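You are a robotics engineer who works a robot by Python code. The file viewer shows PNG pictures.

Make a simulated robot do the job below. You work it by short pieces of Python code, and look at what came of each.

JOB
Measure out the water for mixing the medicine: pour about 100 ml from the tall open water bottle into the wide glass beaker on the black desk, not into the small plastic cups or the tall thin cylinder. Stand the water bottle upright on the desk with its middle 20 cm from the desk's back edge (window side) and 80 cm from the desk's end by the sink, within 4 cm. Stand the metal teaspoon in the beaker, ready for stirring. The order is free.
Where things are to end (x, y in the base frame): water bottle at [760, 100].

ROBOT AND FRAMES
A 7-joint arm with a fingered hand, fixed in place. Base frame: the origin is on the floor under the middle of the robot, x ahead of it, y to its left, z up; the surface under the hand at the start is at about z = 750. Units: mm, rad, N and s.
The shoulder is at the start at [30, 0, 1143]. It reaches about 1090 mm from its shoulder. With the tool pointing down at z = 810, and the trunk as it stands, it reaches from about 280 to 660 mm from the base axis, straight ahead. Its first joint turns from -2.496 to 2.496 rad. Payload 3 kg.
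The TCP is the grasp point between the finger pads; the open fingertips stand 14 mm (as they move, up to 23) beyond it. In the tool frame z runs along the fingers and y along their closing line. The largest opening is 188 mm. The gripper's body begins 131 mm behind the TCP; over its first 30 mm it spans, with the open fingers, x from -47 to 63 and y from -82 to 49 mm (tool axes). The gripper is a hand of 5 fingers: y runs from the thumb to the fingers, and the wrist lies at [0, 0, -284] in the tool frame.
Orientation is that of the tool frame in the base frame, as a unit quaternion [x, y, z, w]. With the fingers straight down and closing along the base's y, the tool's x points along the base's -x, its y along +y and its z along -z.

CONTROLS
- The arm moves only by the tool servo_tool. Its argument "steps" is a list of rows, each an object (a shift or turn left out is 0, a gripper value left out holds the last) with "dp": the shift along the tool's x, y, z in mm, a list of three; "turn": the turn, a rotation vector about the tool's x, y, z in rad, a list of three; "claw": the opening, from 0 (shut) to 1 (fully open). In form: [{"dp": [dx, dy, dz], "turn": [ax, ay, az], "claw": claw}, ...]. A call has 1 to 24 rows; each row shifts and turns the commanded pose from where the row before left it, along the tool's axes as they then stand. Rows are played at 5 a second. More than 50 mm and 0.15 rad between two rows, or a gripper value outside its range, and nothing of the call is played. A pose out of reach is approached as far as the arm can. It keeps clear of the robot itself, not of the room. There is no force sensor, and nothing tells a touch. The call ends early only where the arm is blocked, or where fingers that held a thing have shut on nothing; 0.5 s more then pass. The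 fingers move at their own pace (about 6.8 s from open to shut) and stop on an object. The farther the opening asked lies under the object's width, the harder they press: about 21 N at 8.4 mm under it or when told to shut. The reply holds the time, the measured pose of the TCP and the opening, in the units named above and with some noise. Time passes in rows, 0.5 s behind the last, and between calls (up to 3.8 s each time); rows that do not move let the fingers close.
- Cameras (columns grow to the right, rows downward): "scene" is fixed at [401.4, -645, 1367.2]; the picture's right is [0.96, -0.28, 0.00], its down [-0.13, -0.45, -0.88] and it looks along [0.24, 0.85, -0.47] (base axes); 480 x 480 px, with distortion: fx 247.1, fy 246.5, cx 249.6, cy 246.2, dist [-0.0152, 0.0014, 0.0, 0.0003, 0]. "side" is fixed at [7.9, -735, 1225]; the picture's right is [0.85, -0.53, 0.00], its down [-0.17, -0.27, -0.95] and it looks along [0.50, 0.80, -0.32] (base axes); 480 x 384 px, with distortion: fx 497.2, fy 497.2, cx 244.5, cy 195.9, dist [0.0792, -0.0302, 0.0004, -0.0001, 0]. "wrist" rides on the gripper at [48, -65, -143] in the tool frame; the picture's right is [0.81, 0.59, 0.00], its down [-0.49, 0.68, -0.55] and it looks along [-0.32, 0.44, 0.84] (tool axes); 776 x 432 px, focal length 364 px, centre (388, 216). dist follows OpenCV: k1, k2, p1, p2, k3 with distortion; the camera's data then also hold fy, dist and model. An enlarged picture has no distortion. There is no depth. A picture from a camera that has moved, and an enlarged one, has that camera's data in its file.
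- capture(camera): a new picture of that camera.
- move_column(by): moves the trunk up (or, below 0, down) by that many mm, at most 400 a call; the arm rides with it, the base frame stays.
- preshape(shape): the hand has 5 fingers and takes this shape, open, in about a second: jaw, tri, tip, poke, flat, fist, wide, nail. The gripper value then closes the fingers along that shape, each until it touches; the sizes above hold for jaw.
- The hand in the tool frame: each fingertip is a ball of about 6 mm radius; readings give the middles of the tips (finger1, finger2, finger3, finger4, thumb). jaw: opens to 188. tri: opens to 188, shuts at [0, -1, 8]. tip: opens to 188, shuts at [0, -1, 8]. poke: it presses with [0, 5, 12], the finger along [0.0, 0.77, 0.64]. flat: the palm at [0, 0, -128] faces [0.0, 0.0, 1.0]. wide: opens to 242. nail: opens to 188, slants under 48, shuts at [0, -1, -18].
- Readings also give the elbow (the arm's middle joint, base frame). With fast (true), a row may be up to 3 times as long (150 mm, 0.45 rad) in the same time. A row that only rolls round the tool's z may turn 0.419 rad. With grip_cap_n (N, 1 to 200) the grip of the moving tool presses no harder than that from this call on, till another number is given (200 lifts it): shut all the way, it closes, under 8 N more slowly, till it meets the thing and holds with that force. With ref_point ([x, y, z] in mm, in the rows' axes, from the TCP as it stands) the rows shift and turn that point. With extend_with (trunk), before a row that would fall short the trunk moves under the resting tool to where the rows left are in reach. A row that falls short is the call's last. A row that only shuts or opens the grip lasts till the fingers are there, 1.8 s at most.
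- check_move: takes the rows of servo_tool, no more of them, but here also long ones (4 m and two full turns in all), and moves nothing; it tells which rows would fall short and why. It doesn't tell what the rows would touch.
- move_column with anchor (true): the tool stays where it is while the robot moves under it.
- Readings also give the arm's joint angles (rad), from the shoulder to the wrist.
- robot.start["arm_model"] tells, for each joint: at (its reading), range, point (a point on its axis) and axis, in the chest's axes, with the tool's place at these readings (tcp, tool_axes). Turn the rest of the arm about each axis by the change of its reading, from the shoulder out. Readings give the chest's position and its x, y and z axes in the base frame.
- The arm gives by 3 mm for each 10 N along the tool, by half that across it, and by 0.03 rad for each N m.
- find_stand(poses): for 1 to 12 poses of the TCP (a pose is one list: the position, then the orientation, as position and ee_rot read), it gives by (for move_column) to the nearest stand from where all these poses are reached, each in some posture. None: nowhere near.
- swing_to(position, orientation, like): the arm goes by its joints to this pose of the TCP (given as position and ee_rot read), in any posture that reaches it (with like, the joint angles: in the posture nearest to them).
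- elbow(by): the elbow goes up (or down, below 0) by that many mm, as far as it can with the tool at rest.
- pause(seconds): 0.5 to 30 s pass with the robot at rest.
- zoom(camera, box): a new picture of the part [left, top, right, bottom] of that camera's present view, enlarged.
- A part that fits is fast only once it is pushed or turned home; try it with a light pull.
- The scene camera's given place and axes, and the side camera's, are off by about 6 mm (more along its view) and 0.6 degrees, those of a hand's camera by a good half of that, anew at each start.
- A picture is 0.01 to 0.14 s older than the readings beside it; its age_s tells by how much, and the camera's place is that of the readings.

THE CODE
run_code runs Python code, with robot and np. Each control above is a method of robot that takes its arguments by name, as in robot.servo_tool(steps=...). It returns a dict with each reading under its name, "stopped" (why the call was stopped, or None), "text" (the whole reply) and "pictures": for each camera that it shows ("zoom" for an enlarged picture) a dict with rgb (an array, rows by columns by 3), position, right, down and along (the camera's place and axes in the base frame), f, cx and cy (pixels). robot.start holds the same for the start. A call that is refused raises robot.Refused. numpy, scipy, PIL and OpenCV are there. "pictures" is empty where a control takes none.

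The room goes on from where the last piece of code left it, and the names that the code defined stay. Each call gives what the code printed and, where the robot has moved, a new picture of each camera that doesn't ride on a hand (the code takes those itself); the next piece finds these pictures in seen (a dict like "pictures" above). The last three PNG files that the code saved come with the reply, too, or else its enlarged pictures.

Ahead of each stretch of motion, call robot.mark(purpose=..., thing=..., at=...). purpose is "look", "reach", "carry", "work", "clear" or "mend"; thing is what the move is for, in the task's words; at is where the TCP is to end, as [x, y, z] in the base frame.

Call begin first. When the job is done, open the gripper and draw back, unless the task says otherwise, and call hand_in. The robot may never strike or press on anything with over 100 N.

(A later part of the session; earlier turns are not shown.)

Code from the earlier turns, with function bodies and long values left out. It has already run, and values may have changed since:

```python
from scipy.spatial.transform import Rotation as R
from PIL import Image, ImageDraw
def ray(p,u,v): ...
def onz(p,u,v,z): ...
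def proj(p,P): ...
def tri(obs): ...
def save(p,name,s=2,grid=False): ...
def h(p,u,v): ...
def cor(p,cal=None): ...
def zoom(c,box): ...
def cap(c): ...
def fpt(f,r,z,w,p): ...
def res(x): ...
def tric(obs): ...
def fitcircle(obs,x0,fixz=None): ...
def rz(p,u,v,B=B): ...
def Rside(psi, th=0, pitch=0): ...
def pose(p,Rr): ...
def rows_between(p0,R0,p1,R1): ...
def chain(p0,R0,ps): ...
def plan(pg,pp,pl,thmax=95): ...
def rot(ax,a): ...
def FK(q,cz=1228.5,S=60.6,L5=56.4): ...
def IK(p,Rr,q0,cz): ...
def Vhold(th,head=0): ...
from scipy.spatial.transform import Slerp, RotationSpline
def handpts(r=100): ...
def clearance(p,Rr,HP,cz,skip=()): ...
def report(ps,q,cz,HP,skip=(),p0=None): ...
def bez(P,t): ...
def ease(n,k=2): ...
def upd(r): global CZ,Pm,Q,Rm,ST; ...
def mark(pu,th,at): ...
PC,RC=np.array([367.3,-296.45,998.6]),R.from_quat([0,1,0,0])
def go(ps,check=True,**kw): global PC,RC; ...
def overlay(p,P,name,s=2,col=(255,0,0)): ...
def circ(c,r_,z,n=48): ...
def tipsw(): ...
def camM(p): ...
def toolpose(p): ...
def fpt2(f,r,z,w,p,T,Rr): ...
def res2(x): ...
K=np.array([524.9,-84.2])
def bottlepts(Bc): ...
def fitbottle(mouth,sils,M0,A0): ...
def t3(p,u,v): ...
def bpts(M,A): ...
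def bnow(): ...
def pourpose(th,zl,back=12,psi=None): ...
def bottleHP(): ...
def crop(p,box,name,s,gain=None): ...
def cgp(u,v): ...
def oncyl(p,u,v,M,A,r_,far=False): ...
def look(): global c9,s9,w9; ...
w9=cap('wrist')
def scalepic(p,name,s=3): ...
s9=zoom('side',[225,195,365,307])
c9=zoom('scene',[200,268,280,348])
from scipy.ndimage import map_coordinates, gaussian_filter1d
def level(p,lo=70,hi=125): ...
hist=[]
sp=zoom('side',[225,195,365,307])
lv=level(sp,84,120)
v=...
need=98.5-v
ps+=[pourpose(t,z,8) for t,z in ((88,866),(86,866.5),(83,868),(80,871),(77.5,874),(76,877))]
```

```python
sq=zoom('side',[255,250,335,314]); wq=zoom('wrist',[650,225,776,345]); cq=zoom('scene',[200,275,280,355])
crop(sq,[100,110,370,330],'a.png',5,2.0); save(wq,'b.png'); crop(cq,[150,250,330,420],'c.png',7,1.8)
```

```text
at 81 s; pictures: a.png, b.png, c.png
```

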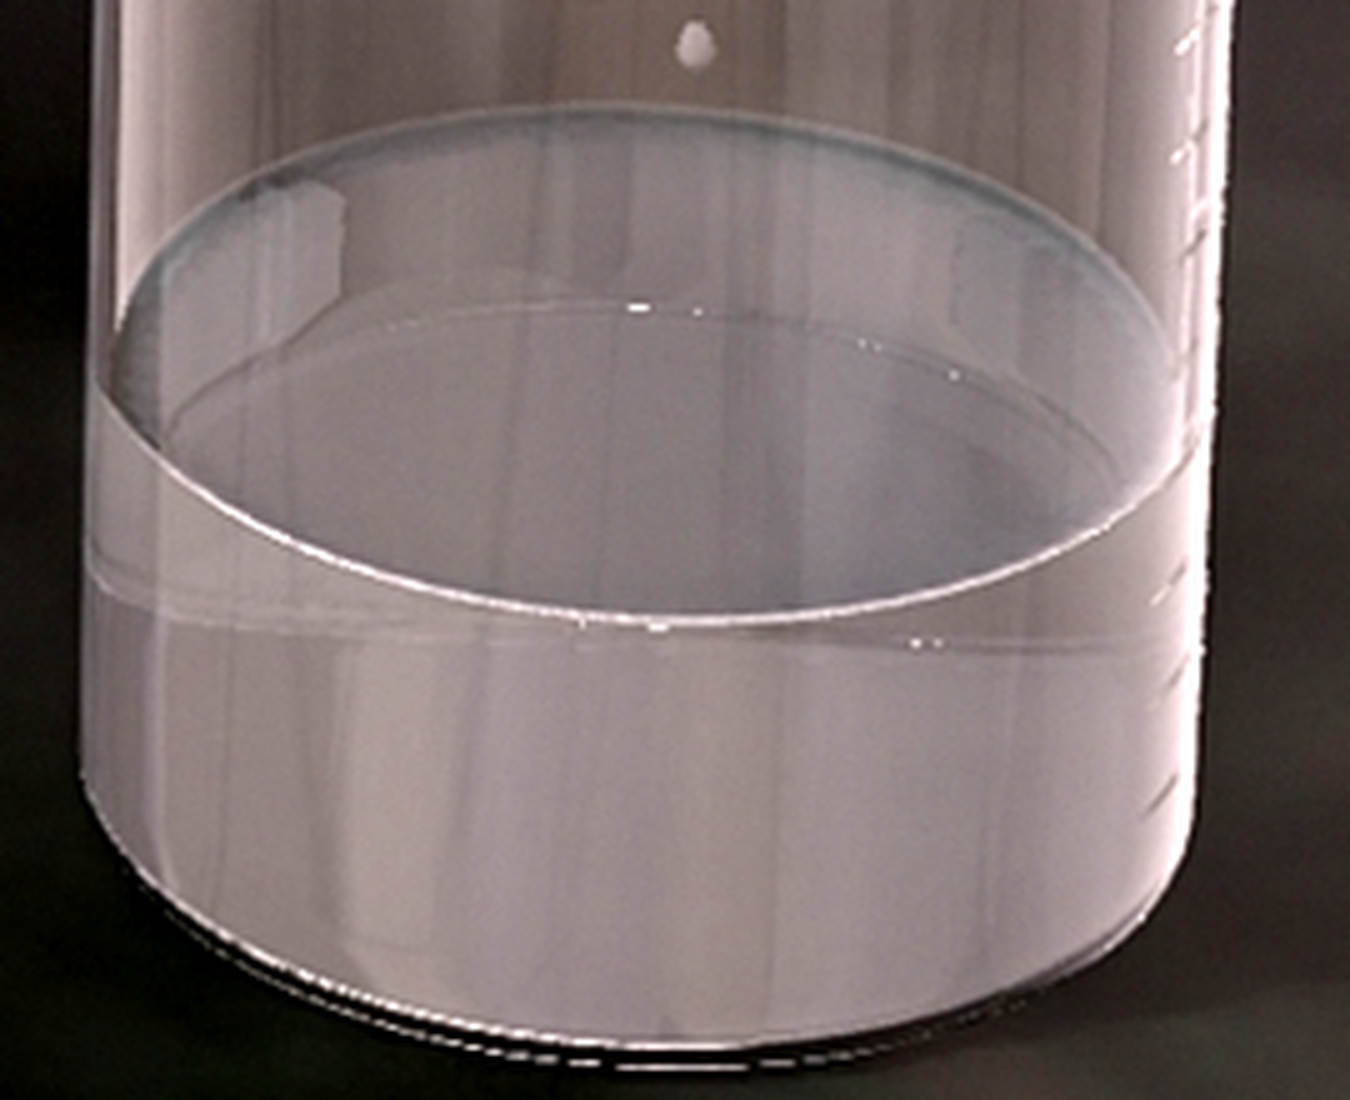

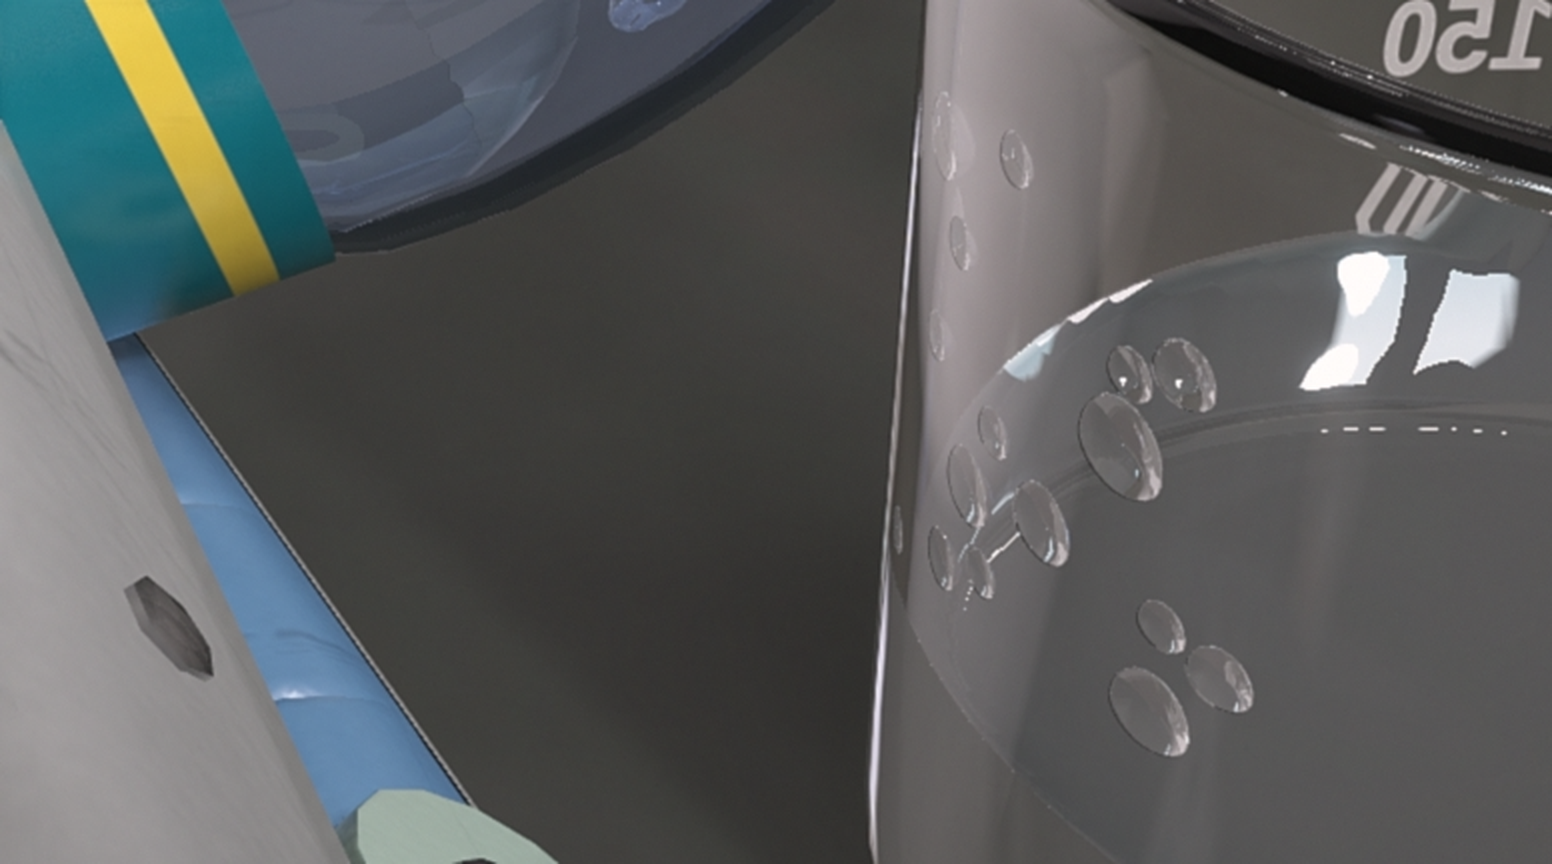

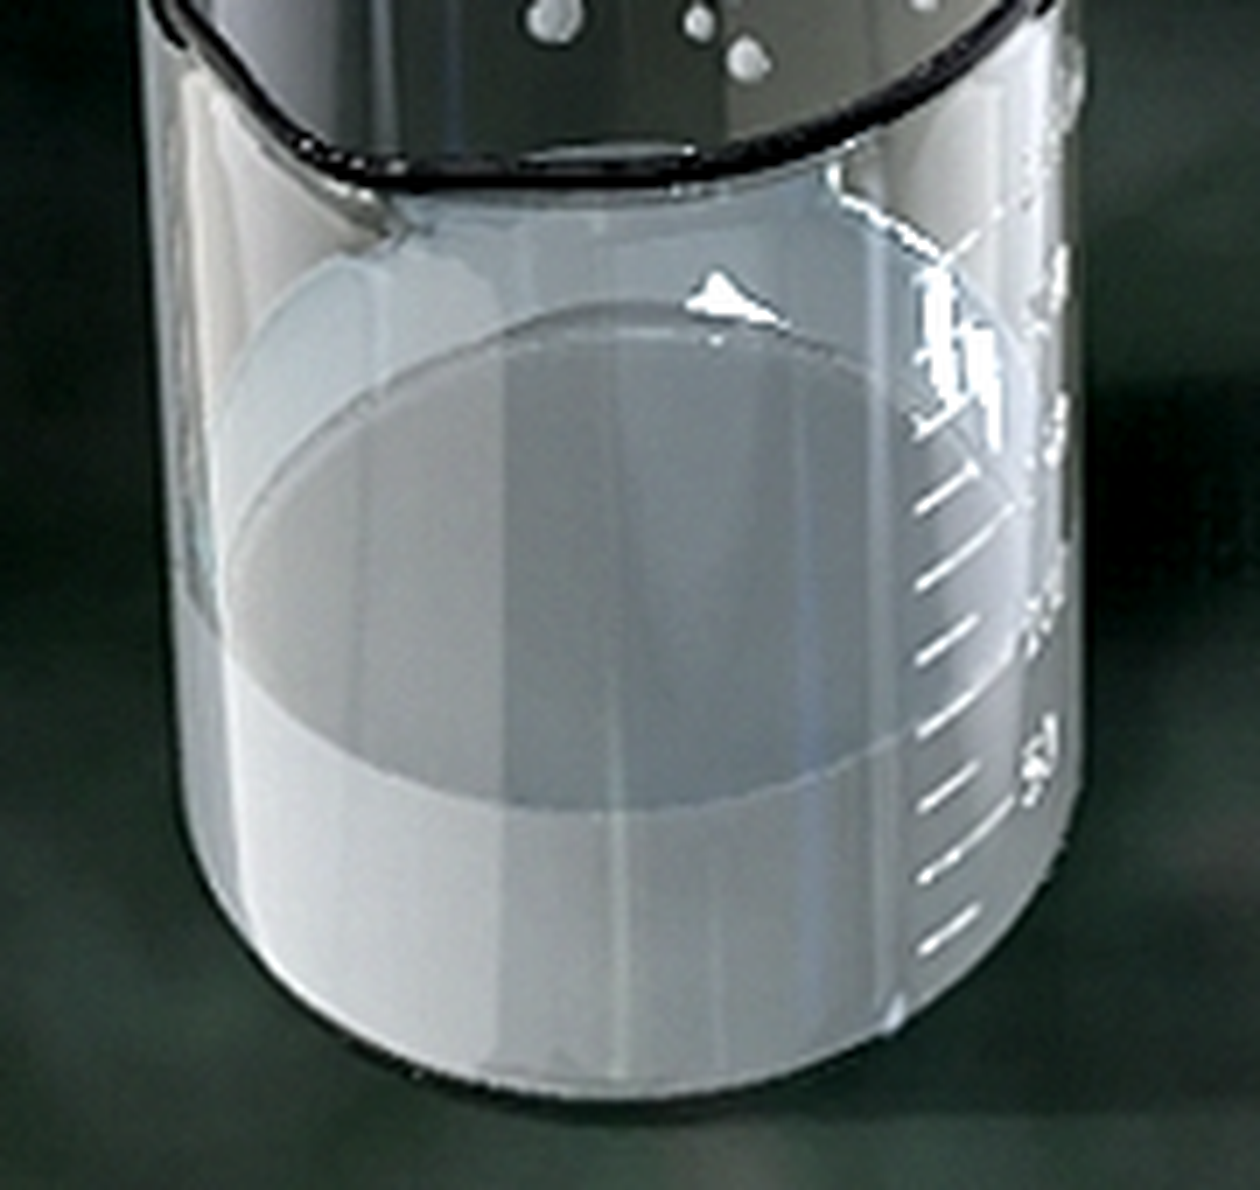

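```python
def sqp(u,v): return (sq,100+u/5,110+v/5)
def cqp(u,v): return (cq,150+u/7,250+v/7)
ob=[sqp(620,103),sqp(400,122),sqp(900,141),sqp(200,213),sqp(1100,248),sqp(660,622),sqp(400,582),sqp(900,603),sqp(220,503),sqp(1100,530),cqp(620,813),cqp(400,780),cqp(800,782),cqp(280,708),h(wq,1300,240),h(wq,1150,279),h(wq,1015,771),h(wq,1010,362)]
xx_,rs=fitcircle(ob,[525,-84,780,32.7]); print(xx_,rs,(xx_[2]-752)/.298)
for rr_ in (32.7,33.2): print([round((oncyl(*o,np.r_[K,0],np.array([0,0,1.]),rr_,far=(i<5))[2]-752)/.298,1) for i,o in enumerate(ob[:14])])
Mt=np.array([130.3,23.2,-35.5]); At=np.array([.994,.004,-.110]); At/=np.linalg.norm(At)
def upright(psi):
    R0=Rside(psi); a=R0.apply(At); ax=np.cross(a,[0,0,1]); return R.from_rotvec(ax/np.linalg.norm(ax)*np.arcsin(np.linalg.norm(ax)))*R0
def placepose(psi,dz):
    Rr=upright(psi); return np.array([759,100,750+236.6+dz])-Rr.apply(Mt),Rr
Pe,Re=placepose(-3,16)
sl=Slerp([0,1],R.concatenate([RC,Re]))
car=[(bez([PC,PC+[0,8,28],Pe+[-45,-12,50],Pe],t),sl(min(1,1-(1-min(t,1))**1.4))) for t in ease(20,3)]
HP=np.vstack([handpts([6,56,58,10,10]),bottleHP()])
q=report(car,Q,CZ,HP,skip=('bottle',),p0=(PC,RC))
Pl,Rl=placepose(-3,0)
report([(Pl,Rl),(Pl+Rl.apply([5,0,-45]),Rl),(Pl+Rl.apply([25,0,-90]),Rl)],q,CZ,handpts(85),skip=('bottle',))
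```

```text
[523.981 -84.884 780.868  32.847] [ 0.4  0.2  1.  -1.2  0.  -0.1 -0.2  0.  -0.3  0.6 -0.2  0.4  0.   0.5
 -0.5 -0.7  0.7 -0.9] 96.87412709170023
[np.float64(96.0), np.float64(95.9), np.float64(97.0), np.float64(92.5), np.float64(94.8), np.float64(94.8), np.float64(94.7), np.float64(94.7), np.float64(94.4), np.float64(93.1), np.float64(93.6), np.float64(89.5), np.float64(94.1), np.float64(85.8)]
[np.float64(95.1), np.float64(94.9), np.float64(96.0), np.float64(91.0), np.float64(93.3), np.float64(95.8), np.float64(95.8), np.float64(95.8), np.float64(95.9), np.float64(94.9), np.float64(95.5), np.float64(91.7), np.float64(96.1), np.float64(89.0)]
[606.  40. 879.] 1 0.03 [-0.31  0.47 -0.49  0.52 -1.6   0.48  0.13] 0.0 [('beaker', 16), ('cap', 44), ('desk', 52)]
[606.  41. 882.] 3 0.06 [-0.32  0.47 -0.48  0.52 -1.62  0.49  0.09] 0.0 [('beaker', 22), ('cap', 43), ('desk', 50)]
[609.  43. 886.] 5 0.09 [-0.32  0.47 -0.48  0.53 -1.64  0.49  0.02] 0.0 [('beaker', 33), ('cap', 41), ('desk', 48)]
[614.  47. 890.] 7 0.10 [-0.32  0.46 -0.48  0.53 -1.68  0.49 -0.06] 0.0 [('cap', 41), ('desk', 46), ('beaker', 46)]
[621.  51. 893.] 9 0.10 [-0.31  0.46 -0.48  0.53 -1.72  0.49 -0.16] 0.0 [('cap', 42), ('desk', 43), ('beaker', 53)]
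[630.  56. 896.] 10 0.10 [-0.29  0.45 -0.47  0.53 -1.77  0.49 -0.26] 0.0 [('desk', 41), ('cap', 43), ('beaker', 60)]
[640.  61. 899.] 12 0.10 [-0.26  0.45 -0.47  0.53 -1.82  0.49 -0.37] 0.0 [('desk', 40), ('cap', 45), ('beaker', 69)]
[651.  67. 901.] 13 0.09 [-0.24  0.44 -0.47  0.53 -1.88  0.49 -0.48] 0.0 [('desk', 39), ('cap', 49), ('beaker', 81)]
[663.  73. 902.] 14 0.09 [-0.21  0.43 -0.47  0.52 -1.93  0.49 -0.6 ] 0.0 [('desk', 39), ('cap', 53), ('beaker', 93)]
[676.  79. 903.] 14 0.08 [-0.17  0.43 -0.46  0.51 -1.99  0.48 -0.72] 0.0 [('desk', 38), ('cap', 59), ('med', 102)]
[690.  85. 902.] 15 0.08 [-0.14  0.42 -0.46  0.5  -2.05  0.48 -0.84] 0.0 [('desk', 38), ('cap', 66), ('med', 101)]
[703.  91. 901.] 15 0.08 [-0.11  0.42 -0.45  0.48 -2.11  0.47 -0.96] 0.0 [('desk', 37), ('cap', 74), ('med', 96)]
[717.  97. 900.] 15 0.07 [-0.08  0.42 -0.44  0.47 -2.16  0.46 -1.08] 0.0 [('desk', 36), ('cap', 83), ('med', 87)]
[730. 103. 897.] 15 0.07 [-0.05  0.43 -0.43  0.45 -2.21  0.45 -1.2 ] 0.0 [('desk', 35), ('med', 80), ('cap', 91)]
[743. 108. 893.] 14 0.06 [-0.02  0.43 -0.41  0.44 -2.26  0.44 -1.31] 0.0 [('desk', 33), ('med', 74), ('cap', 91)]
[755. 113. 888.] 14 0.06 [-0.    0.44 -0.4   0.42 -2.3   0.43 -1.41] 0.0 [('desk', 30), ('med', 69), ('cap', 87)]
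[766. 117. 882.] 13 0.05 [ 0.01  0.45 -0.38  0.4  -2.33  0.42 -1.51] 0.0 [('desk', 26), ('med', 65), ('cap', 82)]
[774. 119. 876.] 11 0.03 [ 0.03  0.46 -0.37  0.39 -2.36  0.42 -1.58] 0.0 [('desk', 22), ('med', 63), ('cap', 78)]
[779. 121. 872.] 7 0.02 [ 0.03  0.47 -0.36  0.38 -2.38  0.42 -1.61] 0.0 [('desk', 18), ('med', 60), ('cap', 74)]
[781. 122. 869.] 3 0.00 [ 0.04  0.47 -0.36  0.37 -2.39  0.41 -1.63] 0.0 [('desk', 16), ('med', 57), ('cap', 72)]
[781. 122. 853.]  [ 0.05  0.49 -0.35  0.36 -2.41  0.42 -1.66] 0.0 [('desk', 13), ('med', 43), ('cap', 56)]
[737. 124. 863.] 45 0.00 [-0.04  0.46 -0.4   0.42 -2.28  0.45 -1.49] 0.0 [('desk', 23), ('med', 26), ('cap', 47)]
[695. 126. 888.] 49 0.00 [-0.19  0.42 -0.42  0.49 -2.15  0.45 -1.3 ] 0.0 [('med', 30), ('desk', 48), ('cap', 49)]
at 81 s; pictures: none, as the robot has not moved
```

```python
mark('carry','water bottle',Pl)
r=go(car)
wB=cap('wrist'); sB=zoom('side',[245,125,405,253]); cB=zoom('scene',[238,222,320,304])
overlay(wB,bnow(),'a.png');overlay(sB,bnow(),'b.png',3);overlay(cB,bnow(),'c.png',3)
```

```text
t 86.1 stopped None pos [780.6 118.9 867. ] w 31.7 q [ 0.124  0.475 -0.424  0.361 -2.34   0.41  -1.653] 
 tips [[1.4, 0.3, 9.7], [34.4, 46.8, 8.4], [-36.1, 49.1, 6.6], [-7.9, -2.0, 7.7], [-0.3, -9.5, 6.1]]
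 err [-0.505 -2.643 -2.094] [ 0.136 -0.324 -0.01 ]
at 88 s; pictures: scene, side, a.png, b.png, c.png
```

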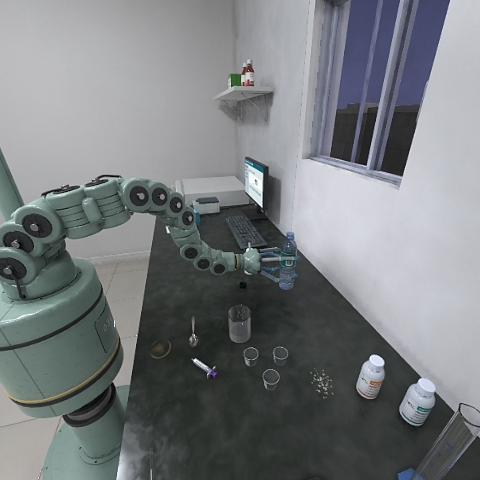

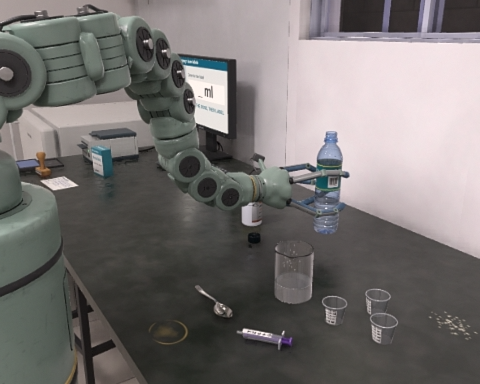

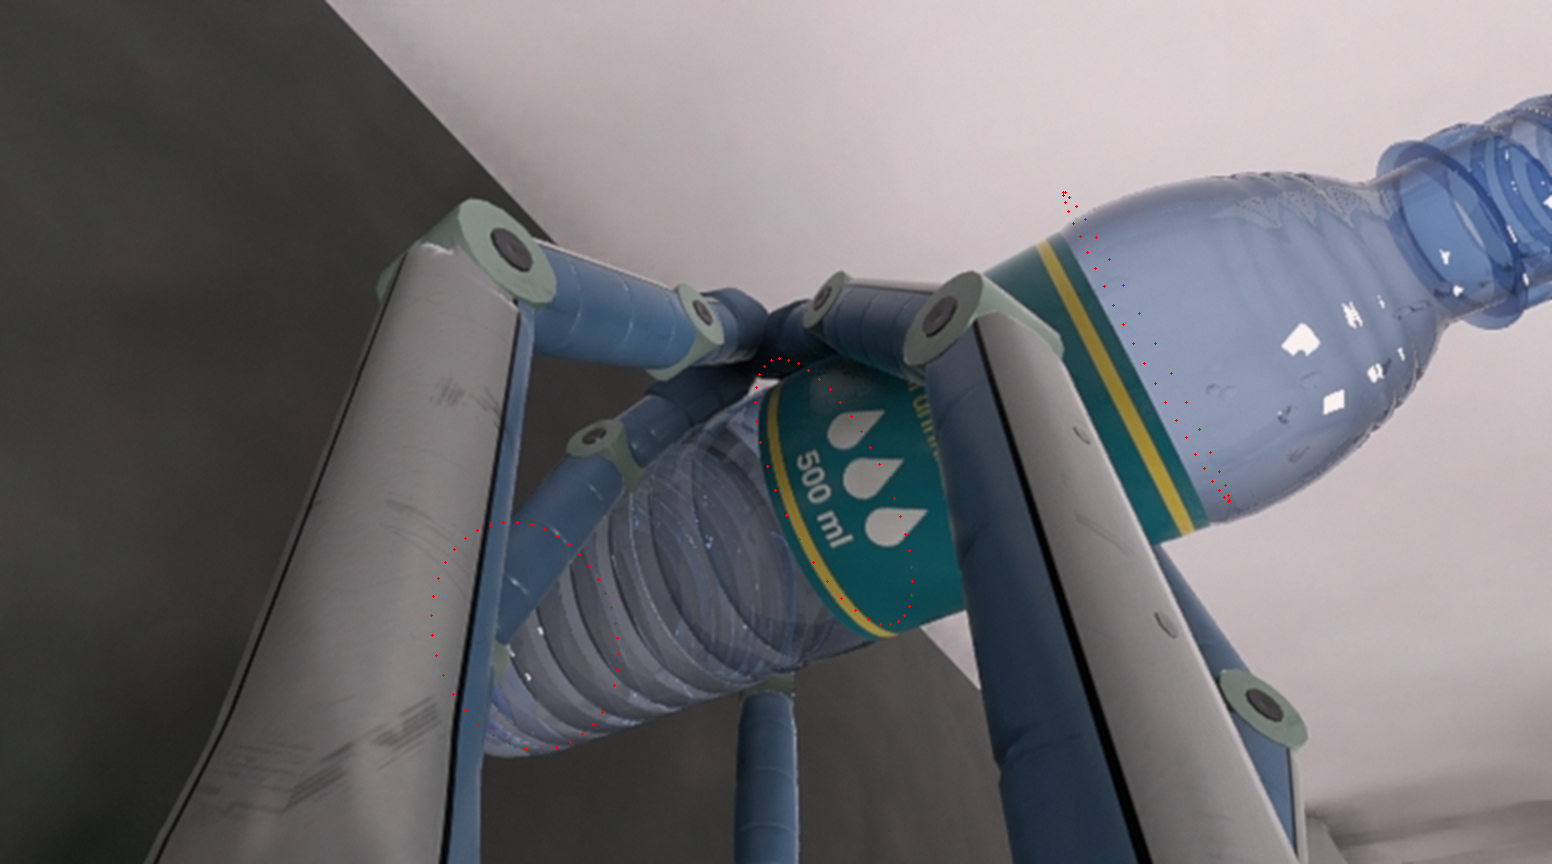

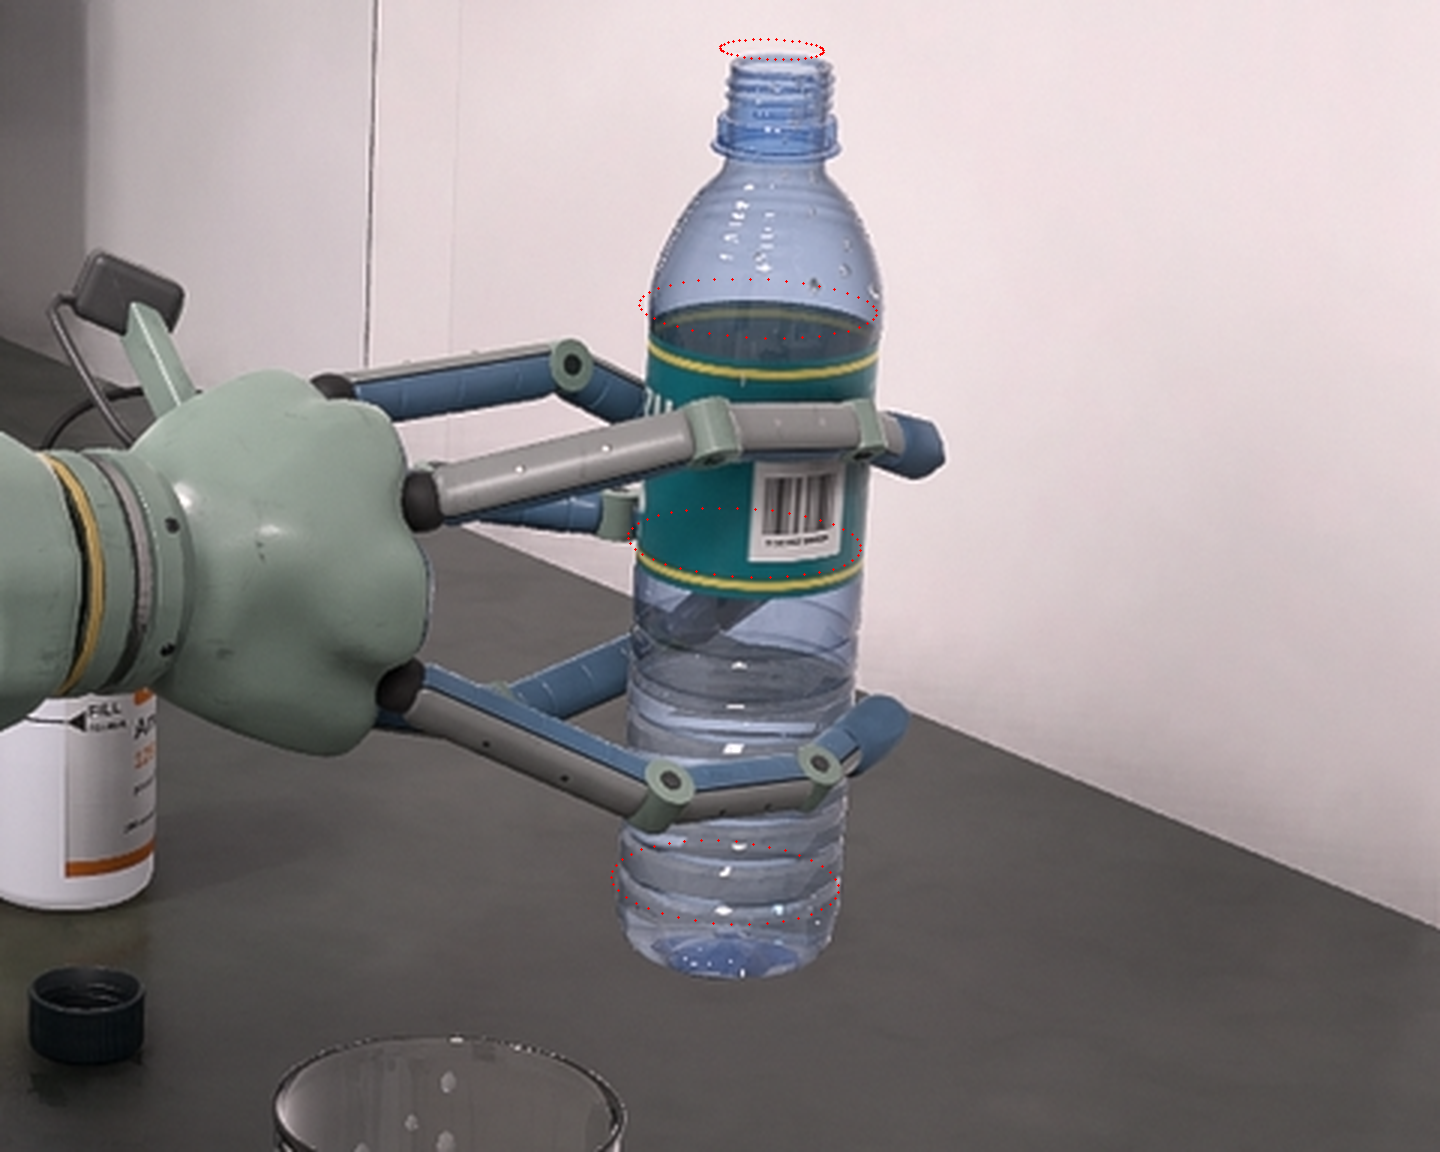

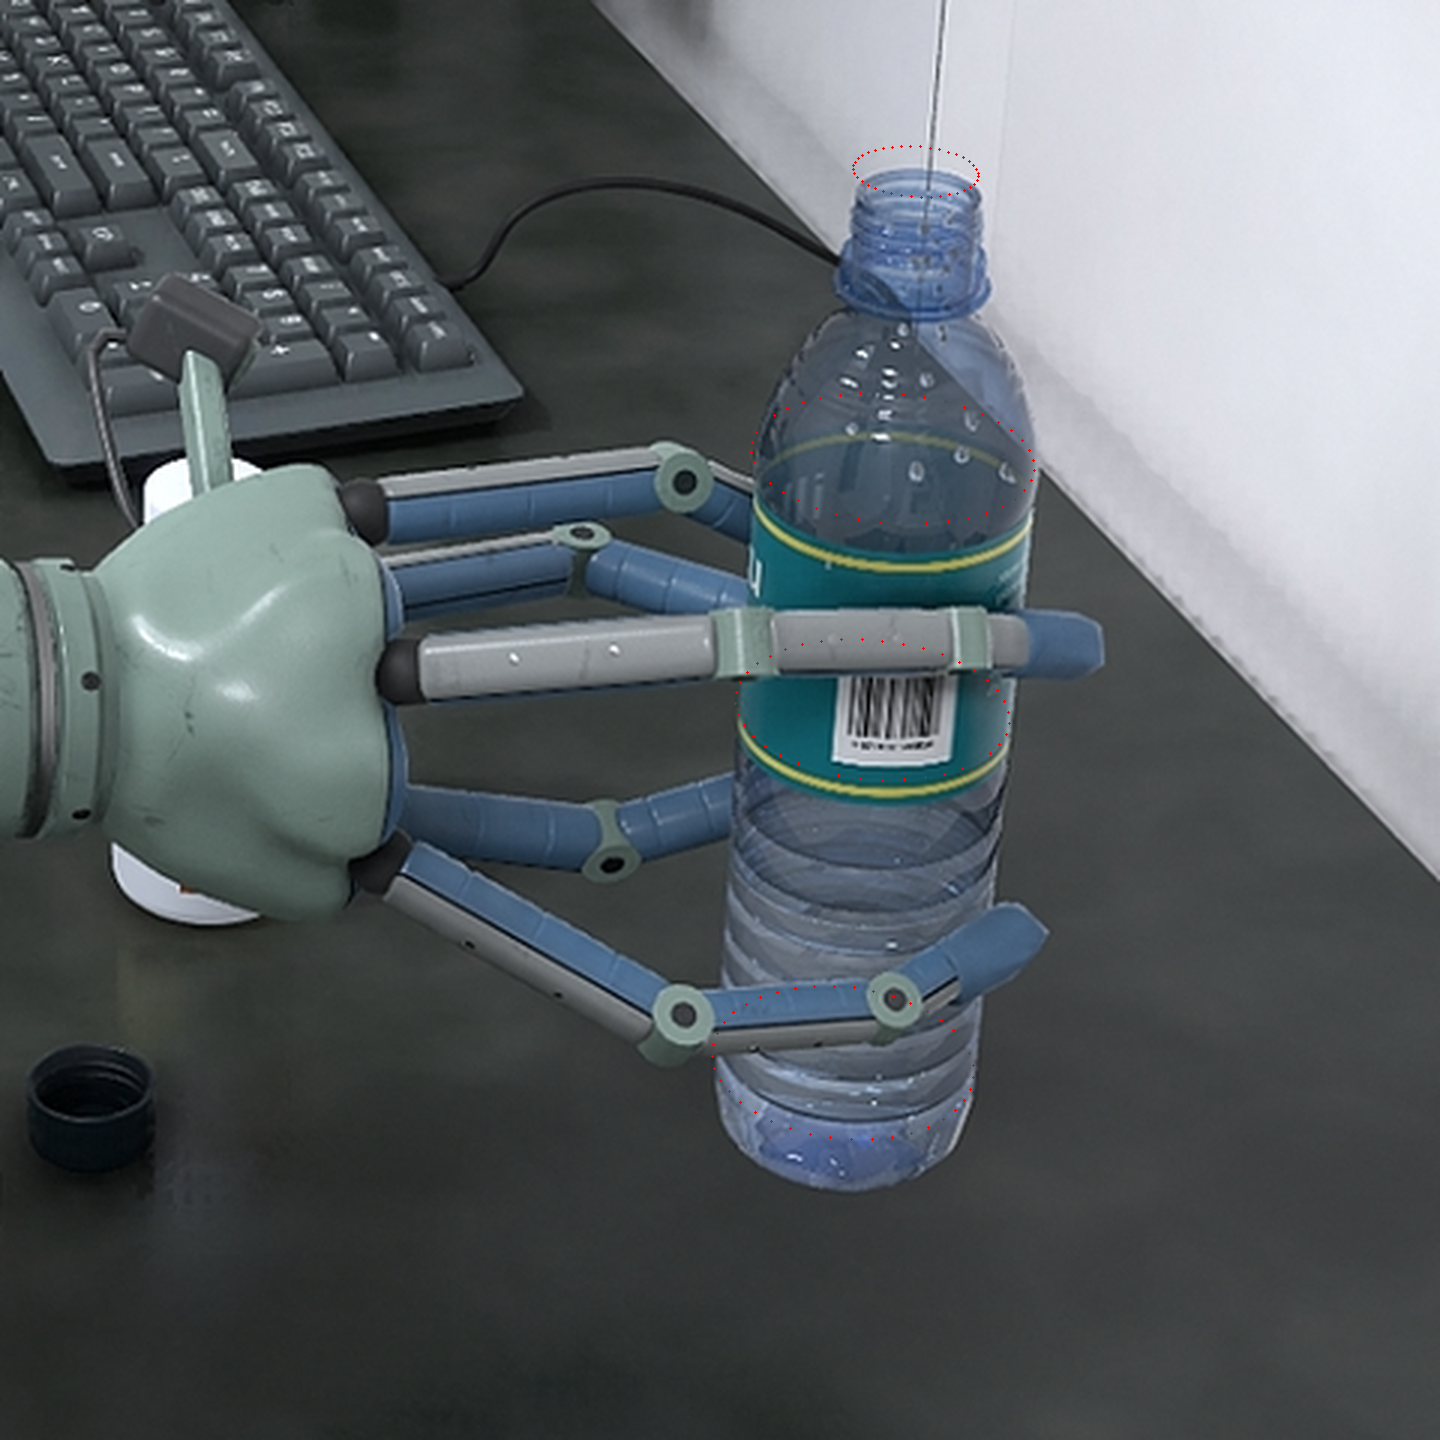

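```python
MB,AB=fitbottle([t3(sB,780,64),t3(cB,917,193)],[t3(sB,650,345),t3(sB,880,355),t3(sB,636,556),t3(sB,863,565),t3(sB,619,850),t3(sB,843,860),t3(cB,752,510),t3(cB,1033,520),t3(cB,736,725),t3(cB,1010,745),t3(cB,723,930),t3(cB,978,1040),h(wB,1038,244),h(wB,772,387),h(wB,1190,534),h(wB,890,636),h(wB,640,723)],PC+RC.apply(Mt),[0,0,1])
Mt=RC.inv().apply(MB-PC); At=RC.inv().apply(AB); print(Mt,At)
Pl,Rl=placepose(-3,-1.0); print(Pl,PC,np.degrees((RC.inv()*Rl).as_rotvec()))
sl=Slerp([0,1],R.concatenate([RC,Rl]))
ps=[]
for t in (.15,.38,.6,.78,.9,1):
    u=min(1,t/.7); ps.append((np.r_[PC[:2]+(Pl[:2]-PC[:2])*u,PC[2]+(Pl[2]-PC[2])*t],sl(u)))
r=go(ps)
wC=cap('wrist'); sC=zoom('side',[245,125,405,253]); cC=zoom('scene',[238,222,320,304])
overlay(wC,bnow(),'a.png');overlay(sC,bnow(),'b.png',3);overlay(cC,bnow(),'c.png',3)
```

```text
mouth [ 757.09    94.02  1000.395] axis [-0.008 -0.02   1.   ] tilt 1.2448912563380419 base [759.041  98.771 764.051] res [-0.   0.1  0.4  0.2  0.1  0.3 -1.3 -0.6 -0.7 -1.  -0.6 -0.5 -0.3 -0.2
  0.1 -0.2 -0.  -0.6 -1.  -1.3 -1.2 -1.  -0.3]
[127.909  29.263 -36.841] [ 0.993  0.024 -0.117]
[781.901 124.903 853.579] [781.105 121.543 869.094] [-0.064 -0.411 -1.175]
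t 92.3 stopped None pos [780.8 124.5 853.2] w 34.3 q [ 0.119  0.492 -0.407  0.349 -2.356  0.412 -1.714] 
 tips [[1.4, 0.3, 9.7], [35.9, 47.6, 8.1], [-35.1, 48.8, 6.7], [-7.9, -2.0, 7.7], [-0.4, -9.2, 4.4]]
 err [-1.101 -0.403 -0.379] [ 0.16  -0.284 -0.171]
at 94 s; pictures: scene, side, a.png, b.png, c.png
```

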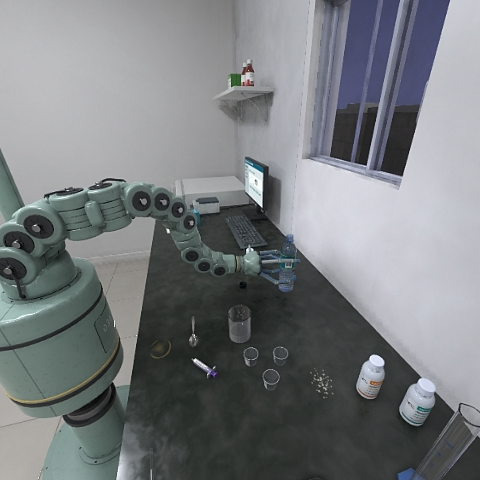

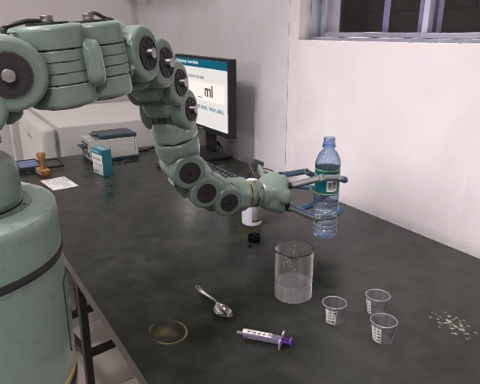

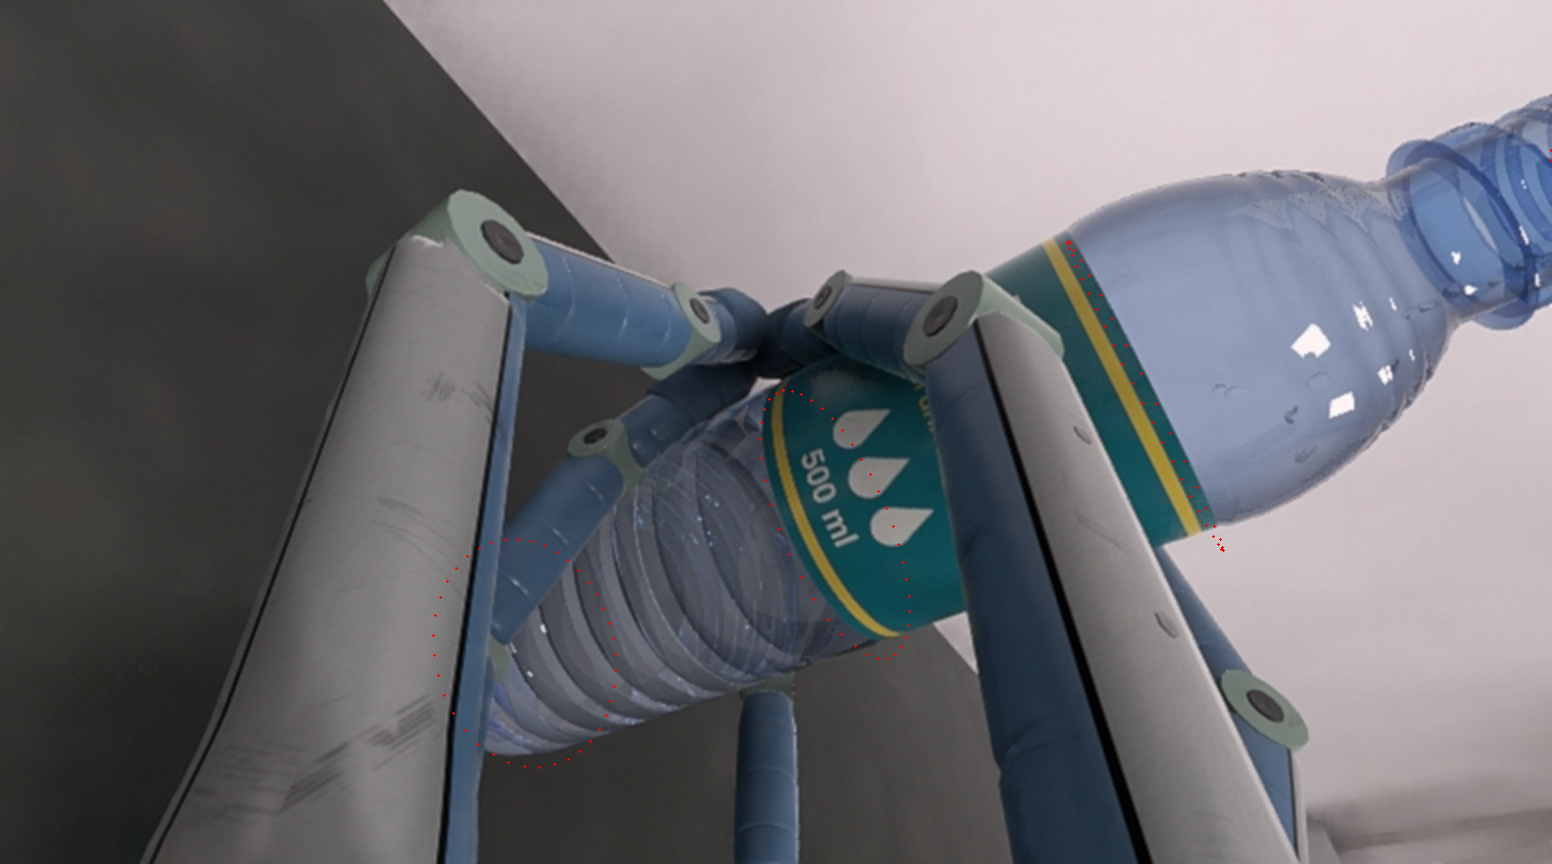

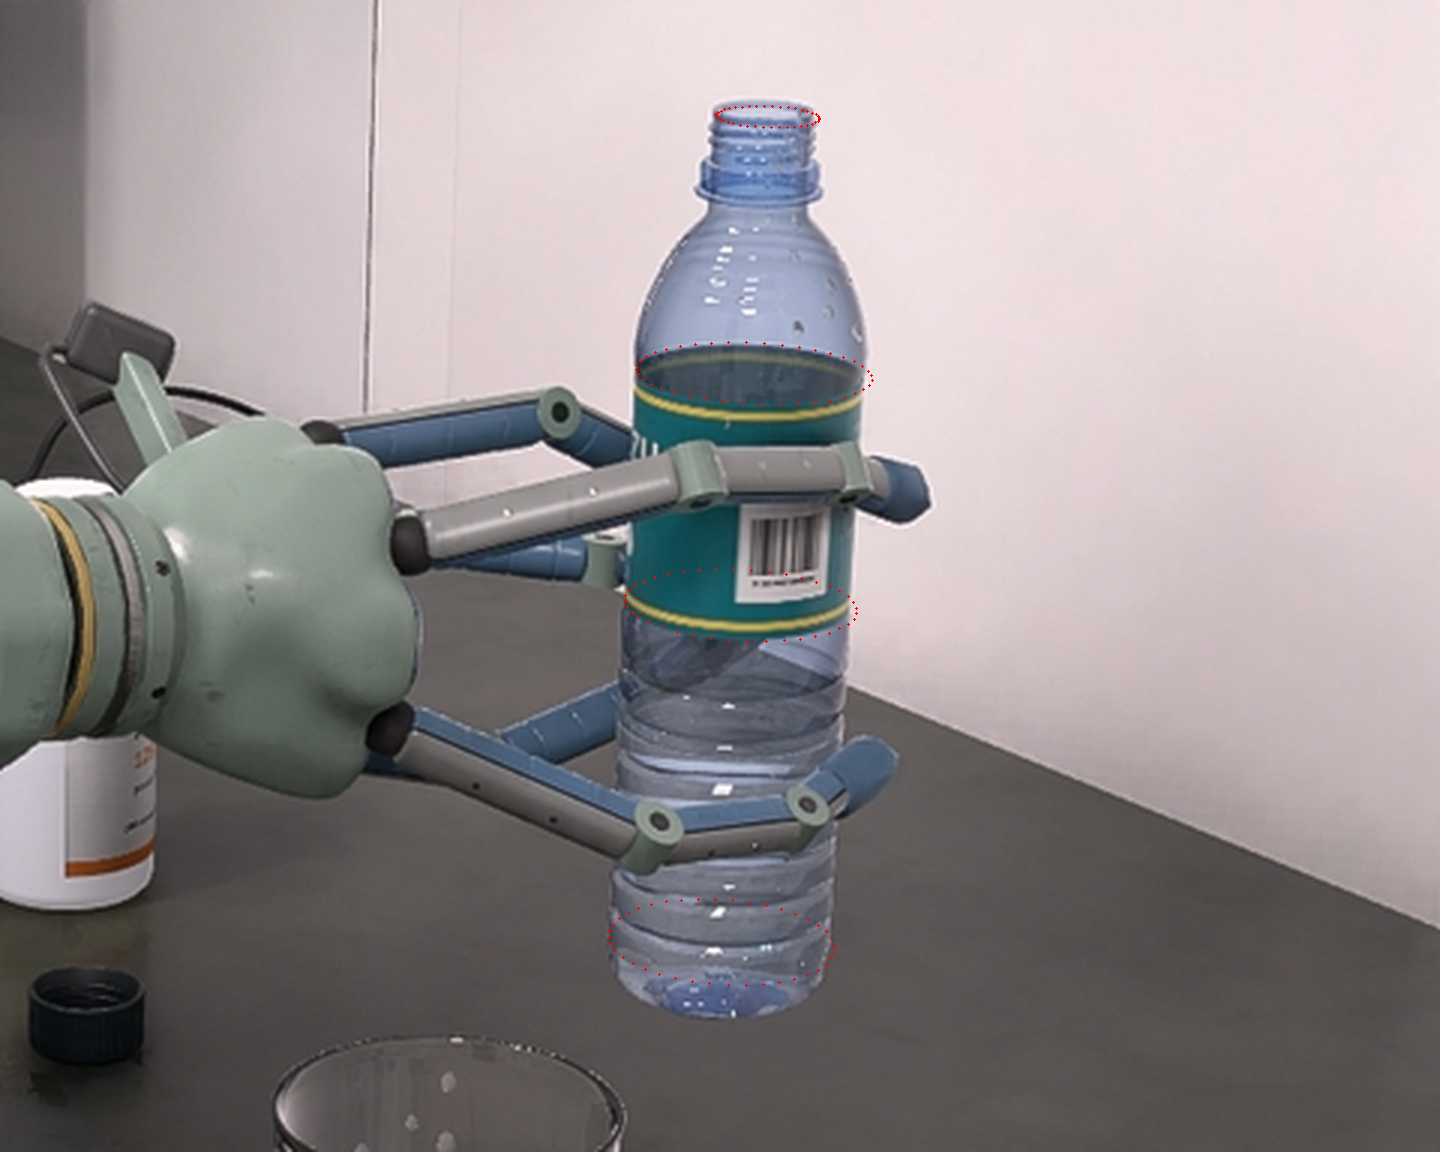

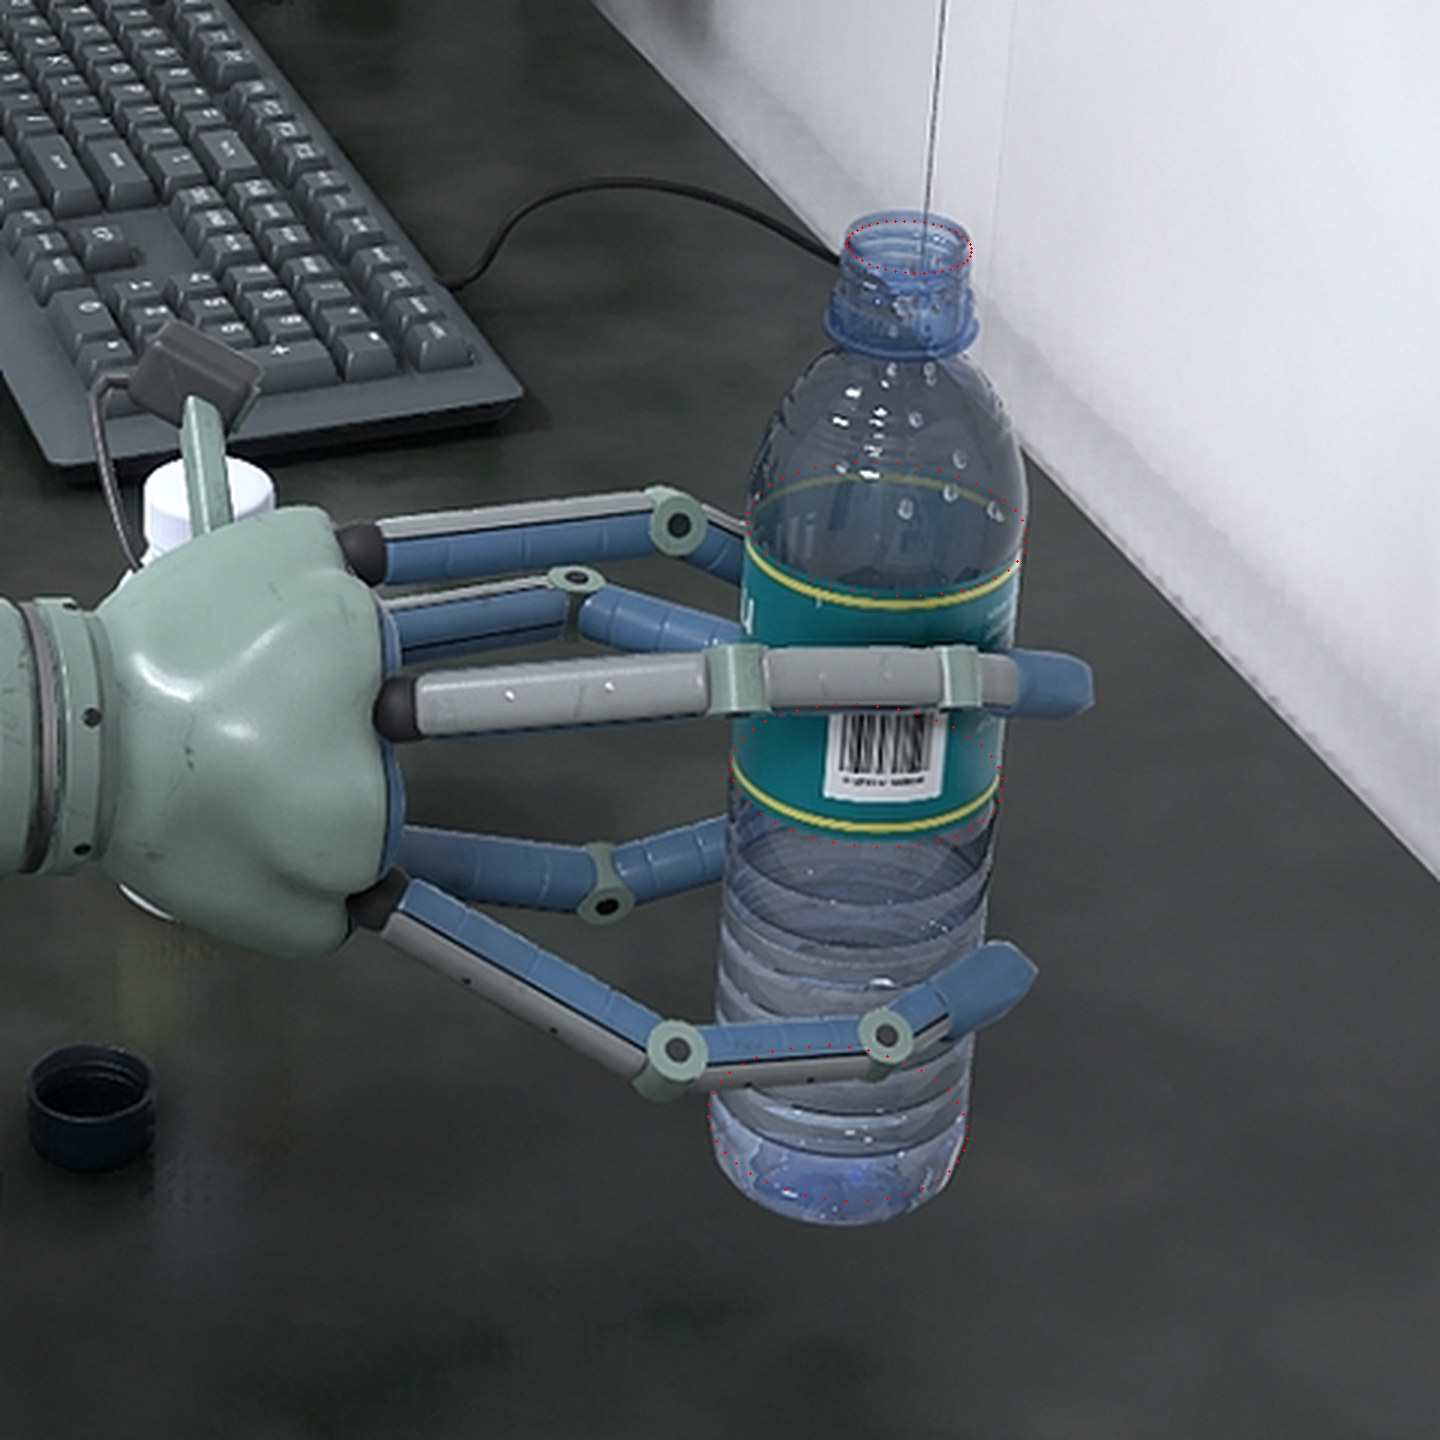

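```python
mark('clear','water bottle',Pl+Rl.apply([20,5,-105]))
r=go([(PC,RC,0.83)],check=False)
wD=cap('wrist'); sD=zoom('side',[245,125,405,253]); cD=zoom('scene',[238,222,320,304])
overlay(wD,bnow(),'a.png');overlay(sD,bnow(),'b.png',2);overlay(cD,bnow(),'c.png',2)
```

```text
t 97.1 stopped None pos [780.6 124.6 853. ] w 156.4 q [ 0.117  0.49  -0.408  0.349 -2.354  0.41  -1.712] 
 tips [[79.9, -26.0, 6.9], [48.7, 68.5, 7.8], [-49.8, 67.7, 7.9], [-80.0, -26.4, 7.9], [0.0, -85.3, 7.6]]
 err [-1.301 -0.303 -0.579] [ 0.002 -0.118 -0.163]
at 97 s; pictures: scene, side, a.png, b.png, c.png
```

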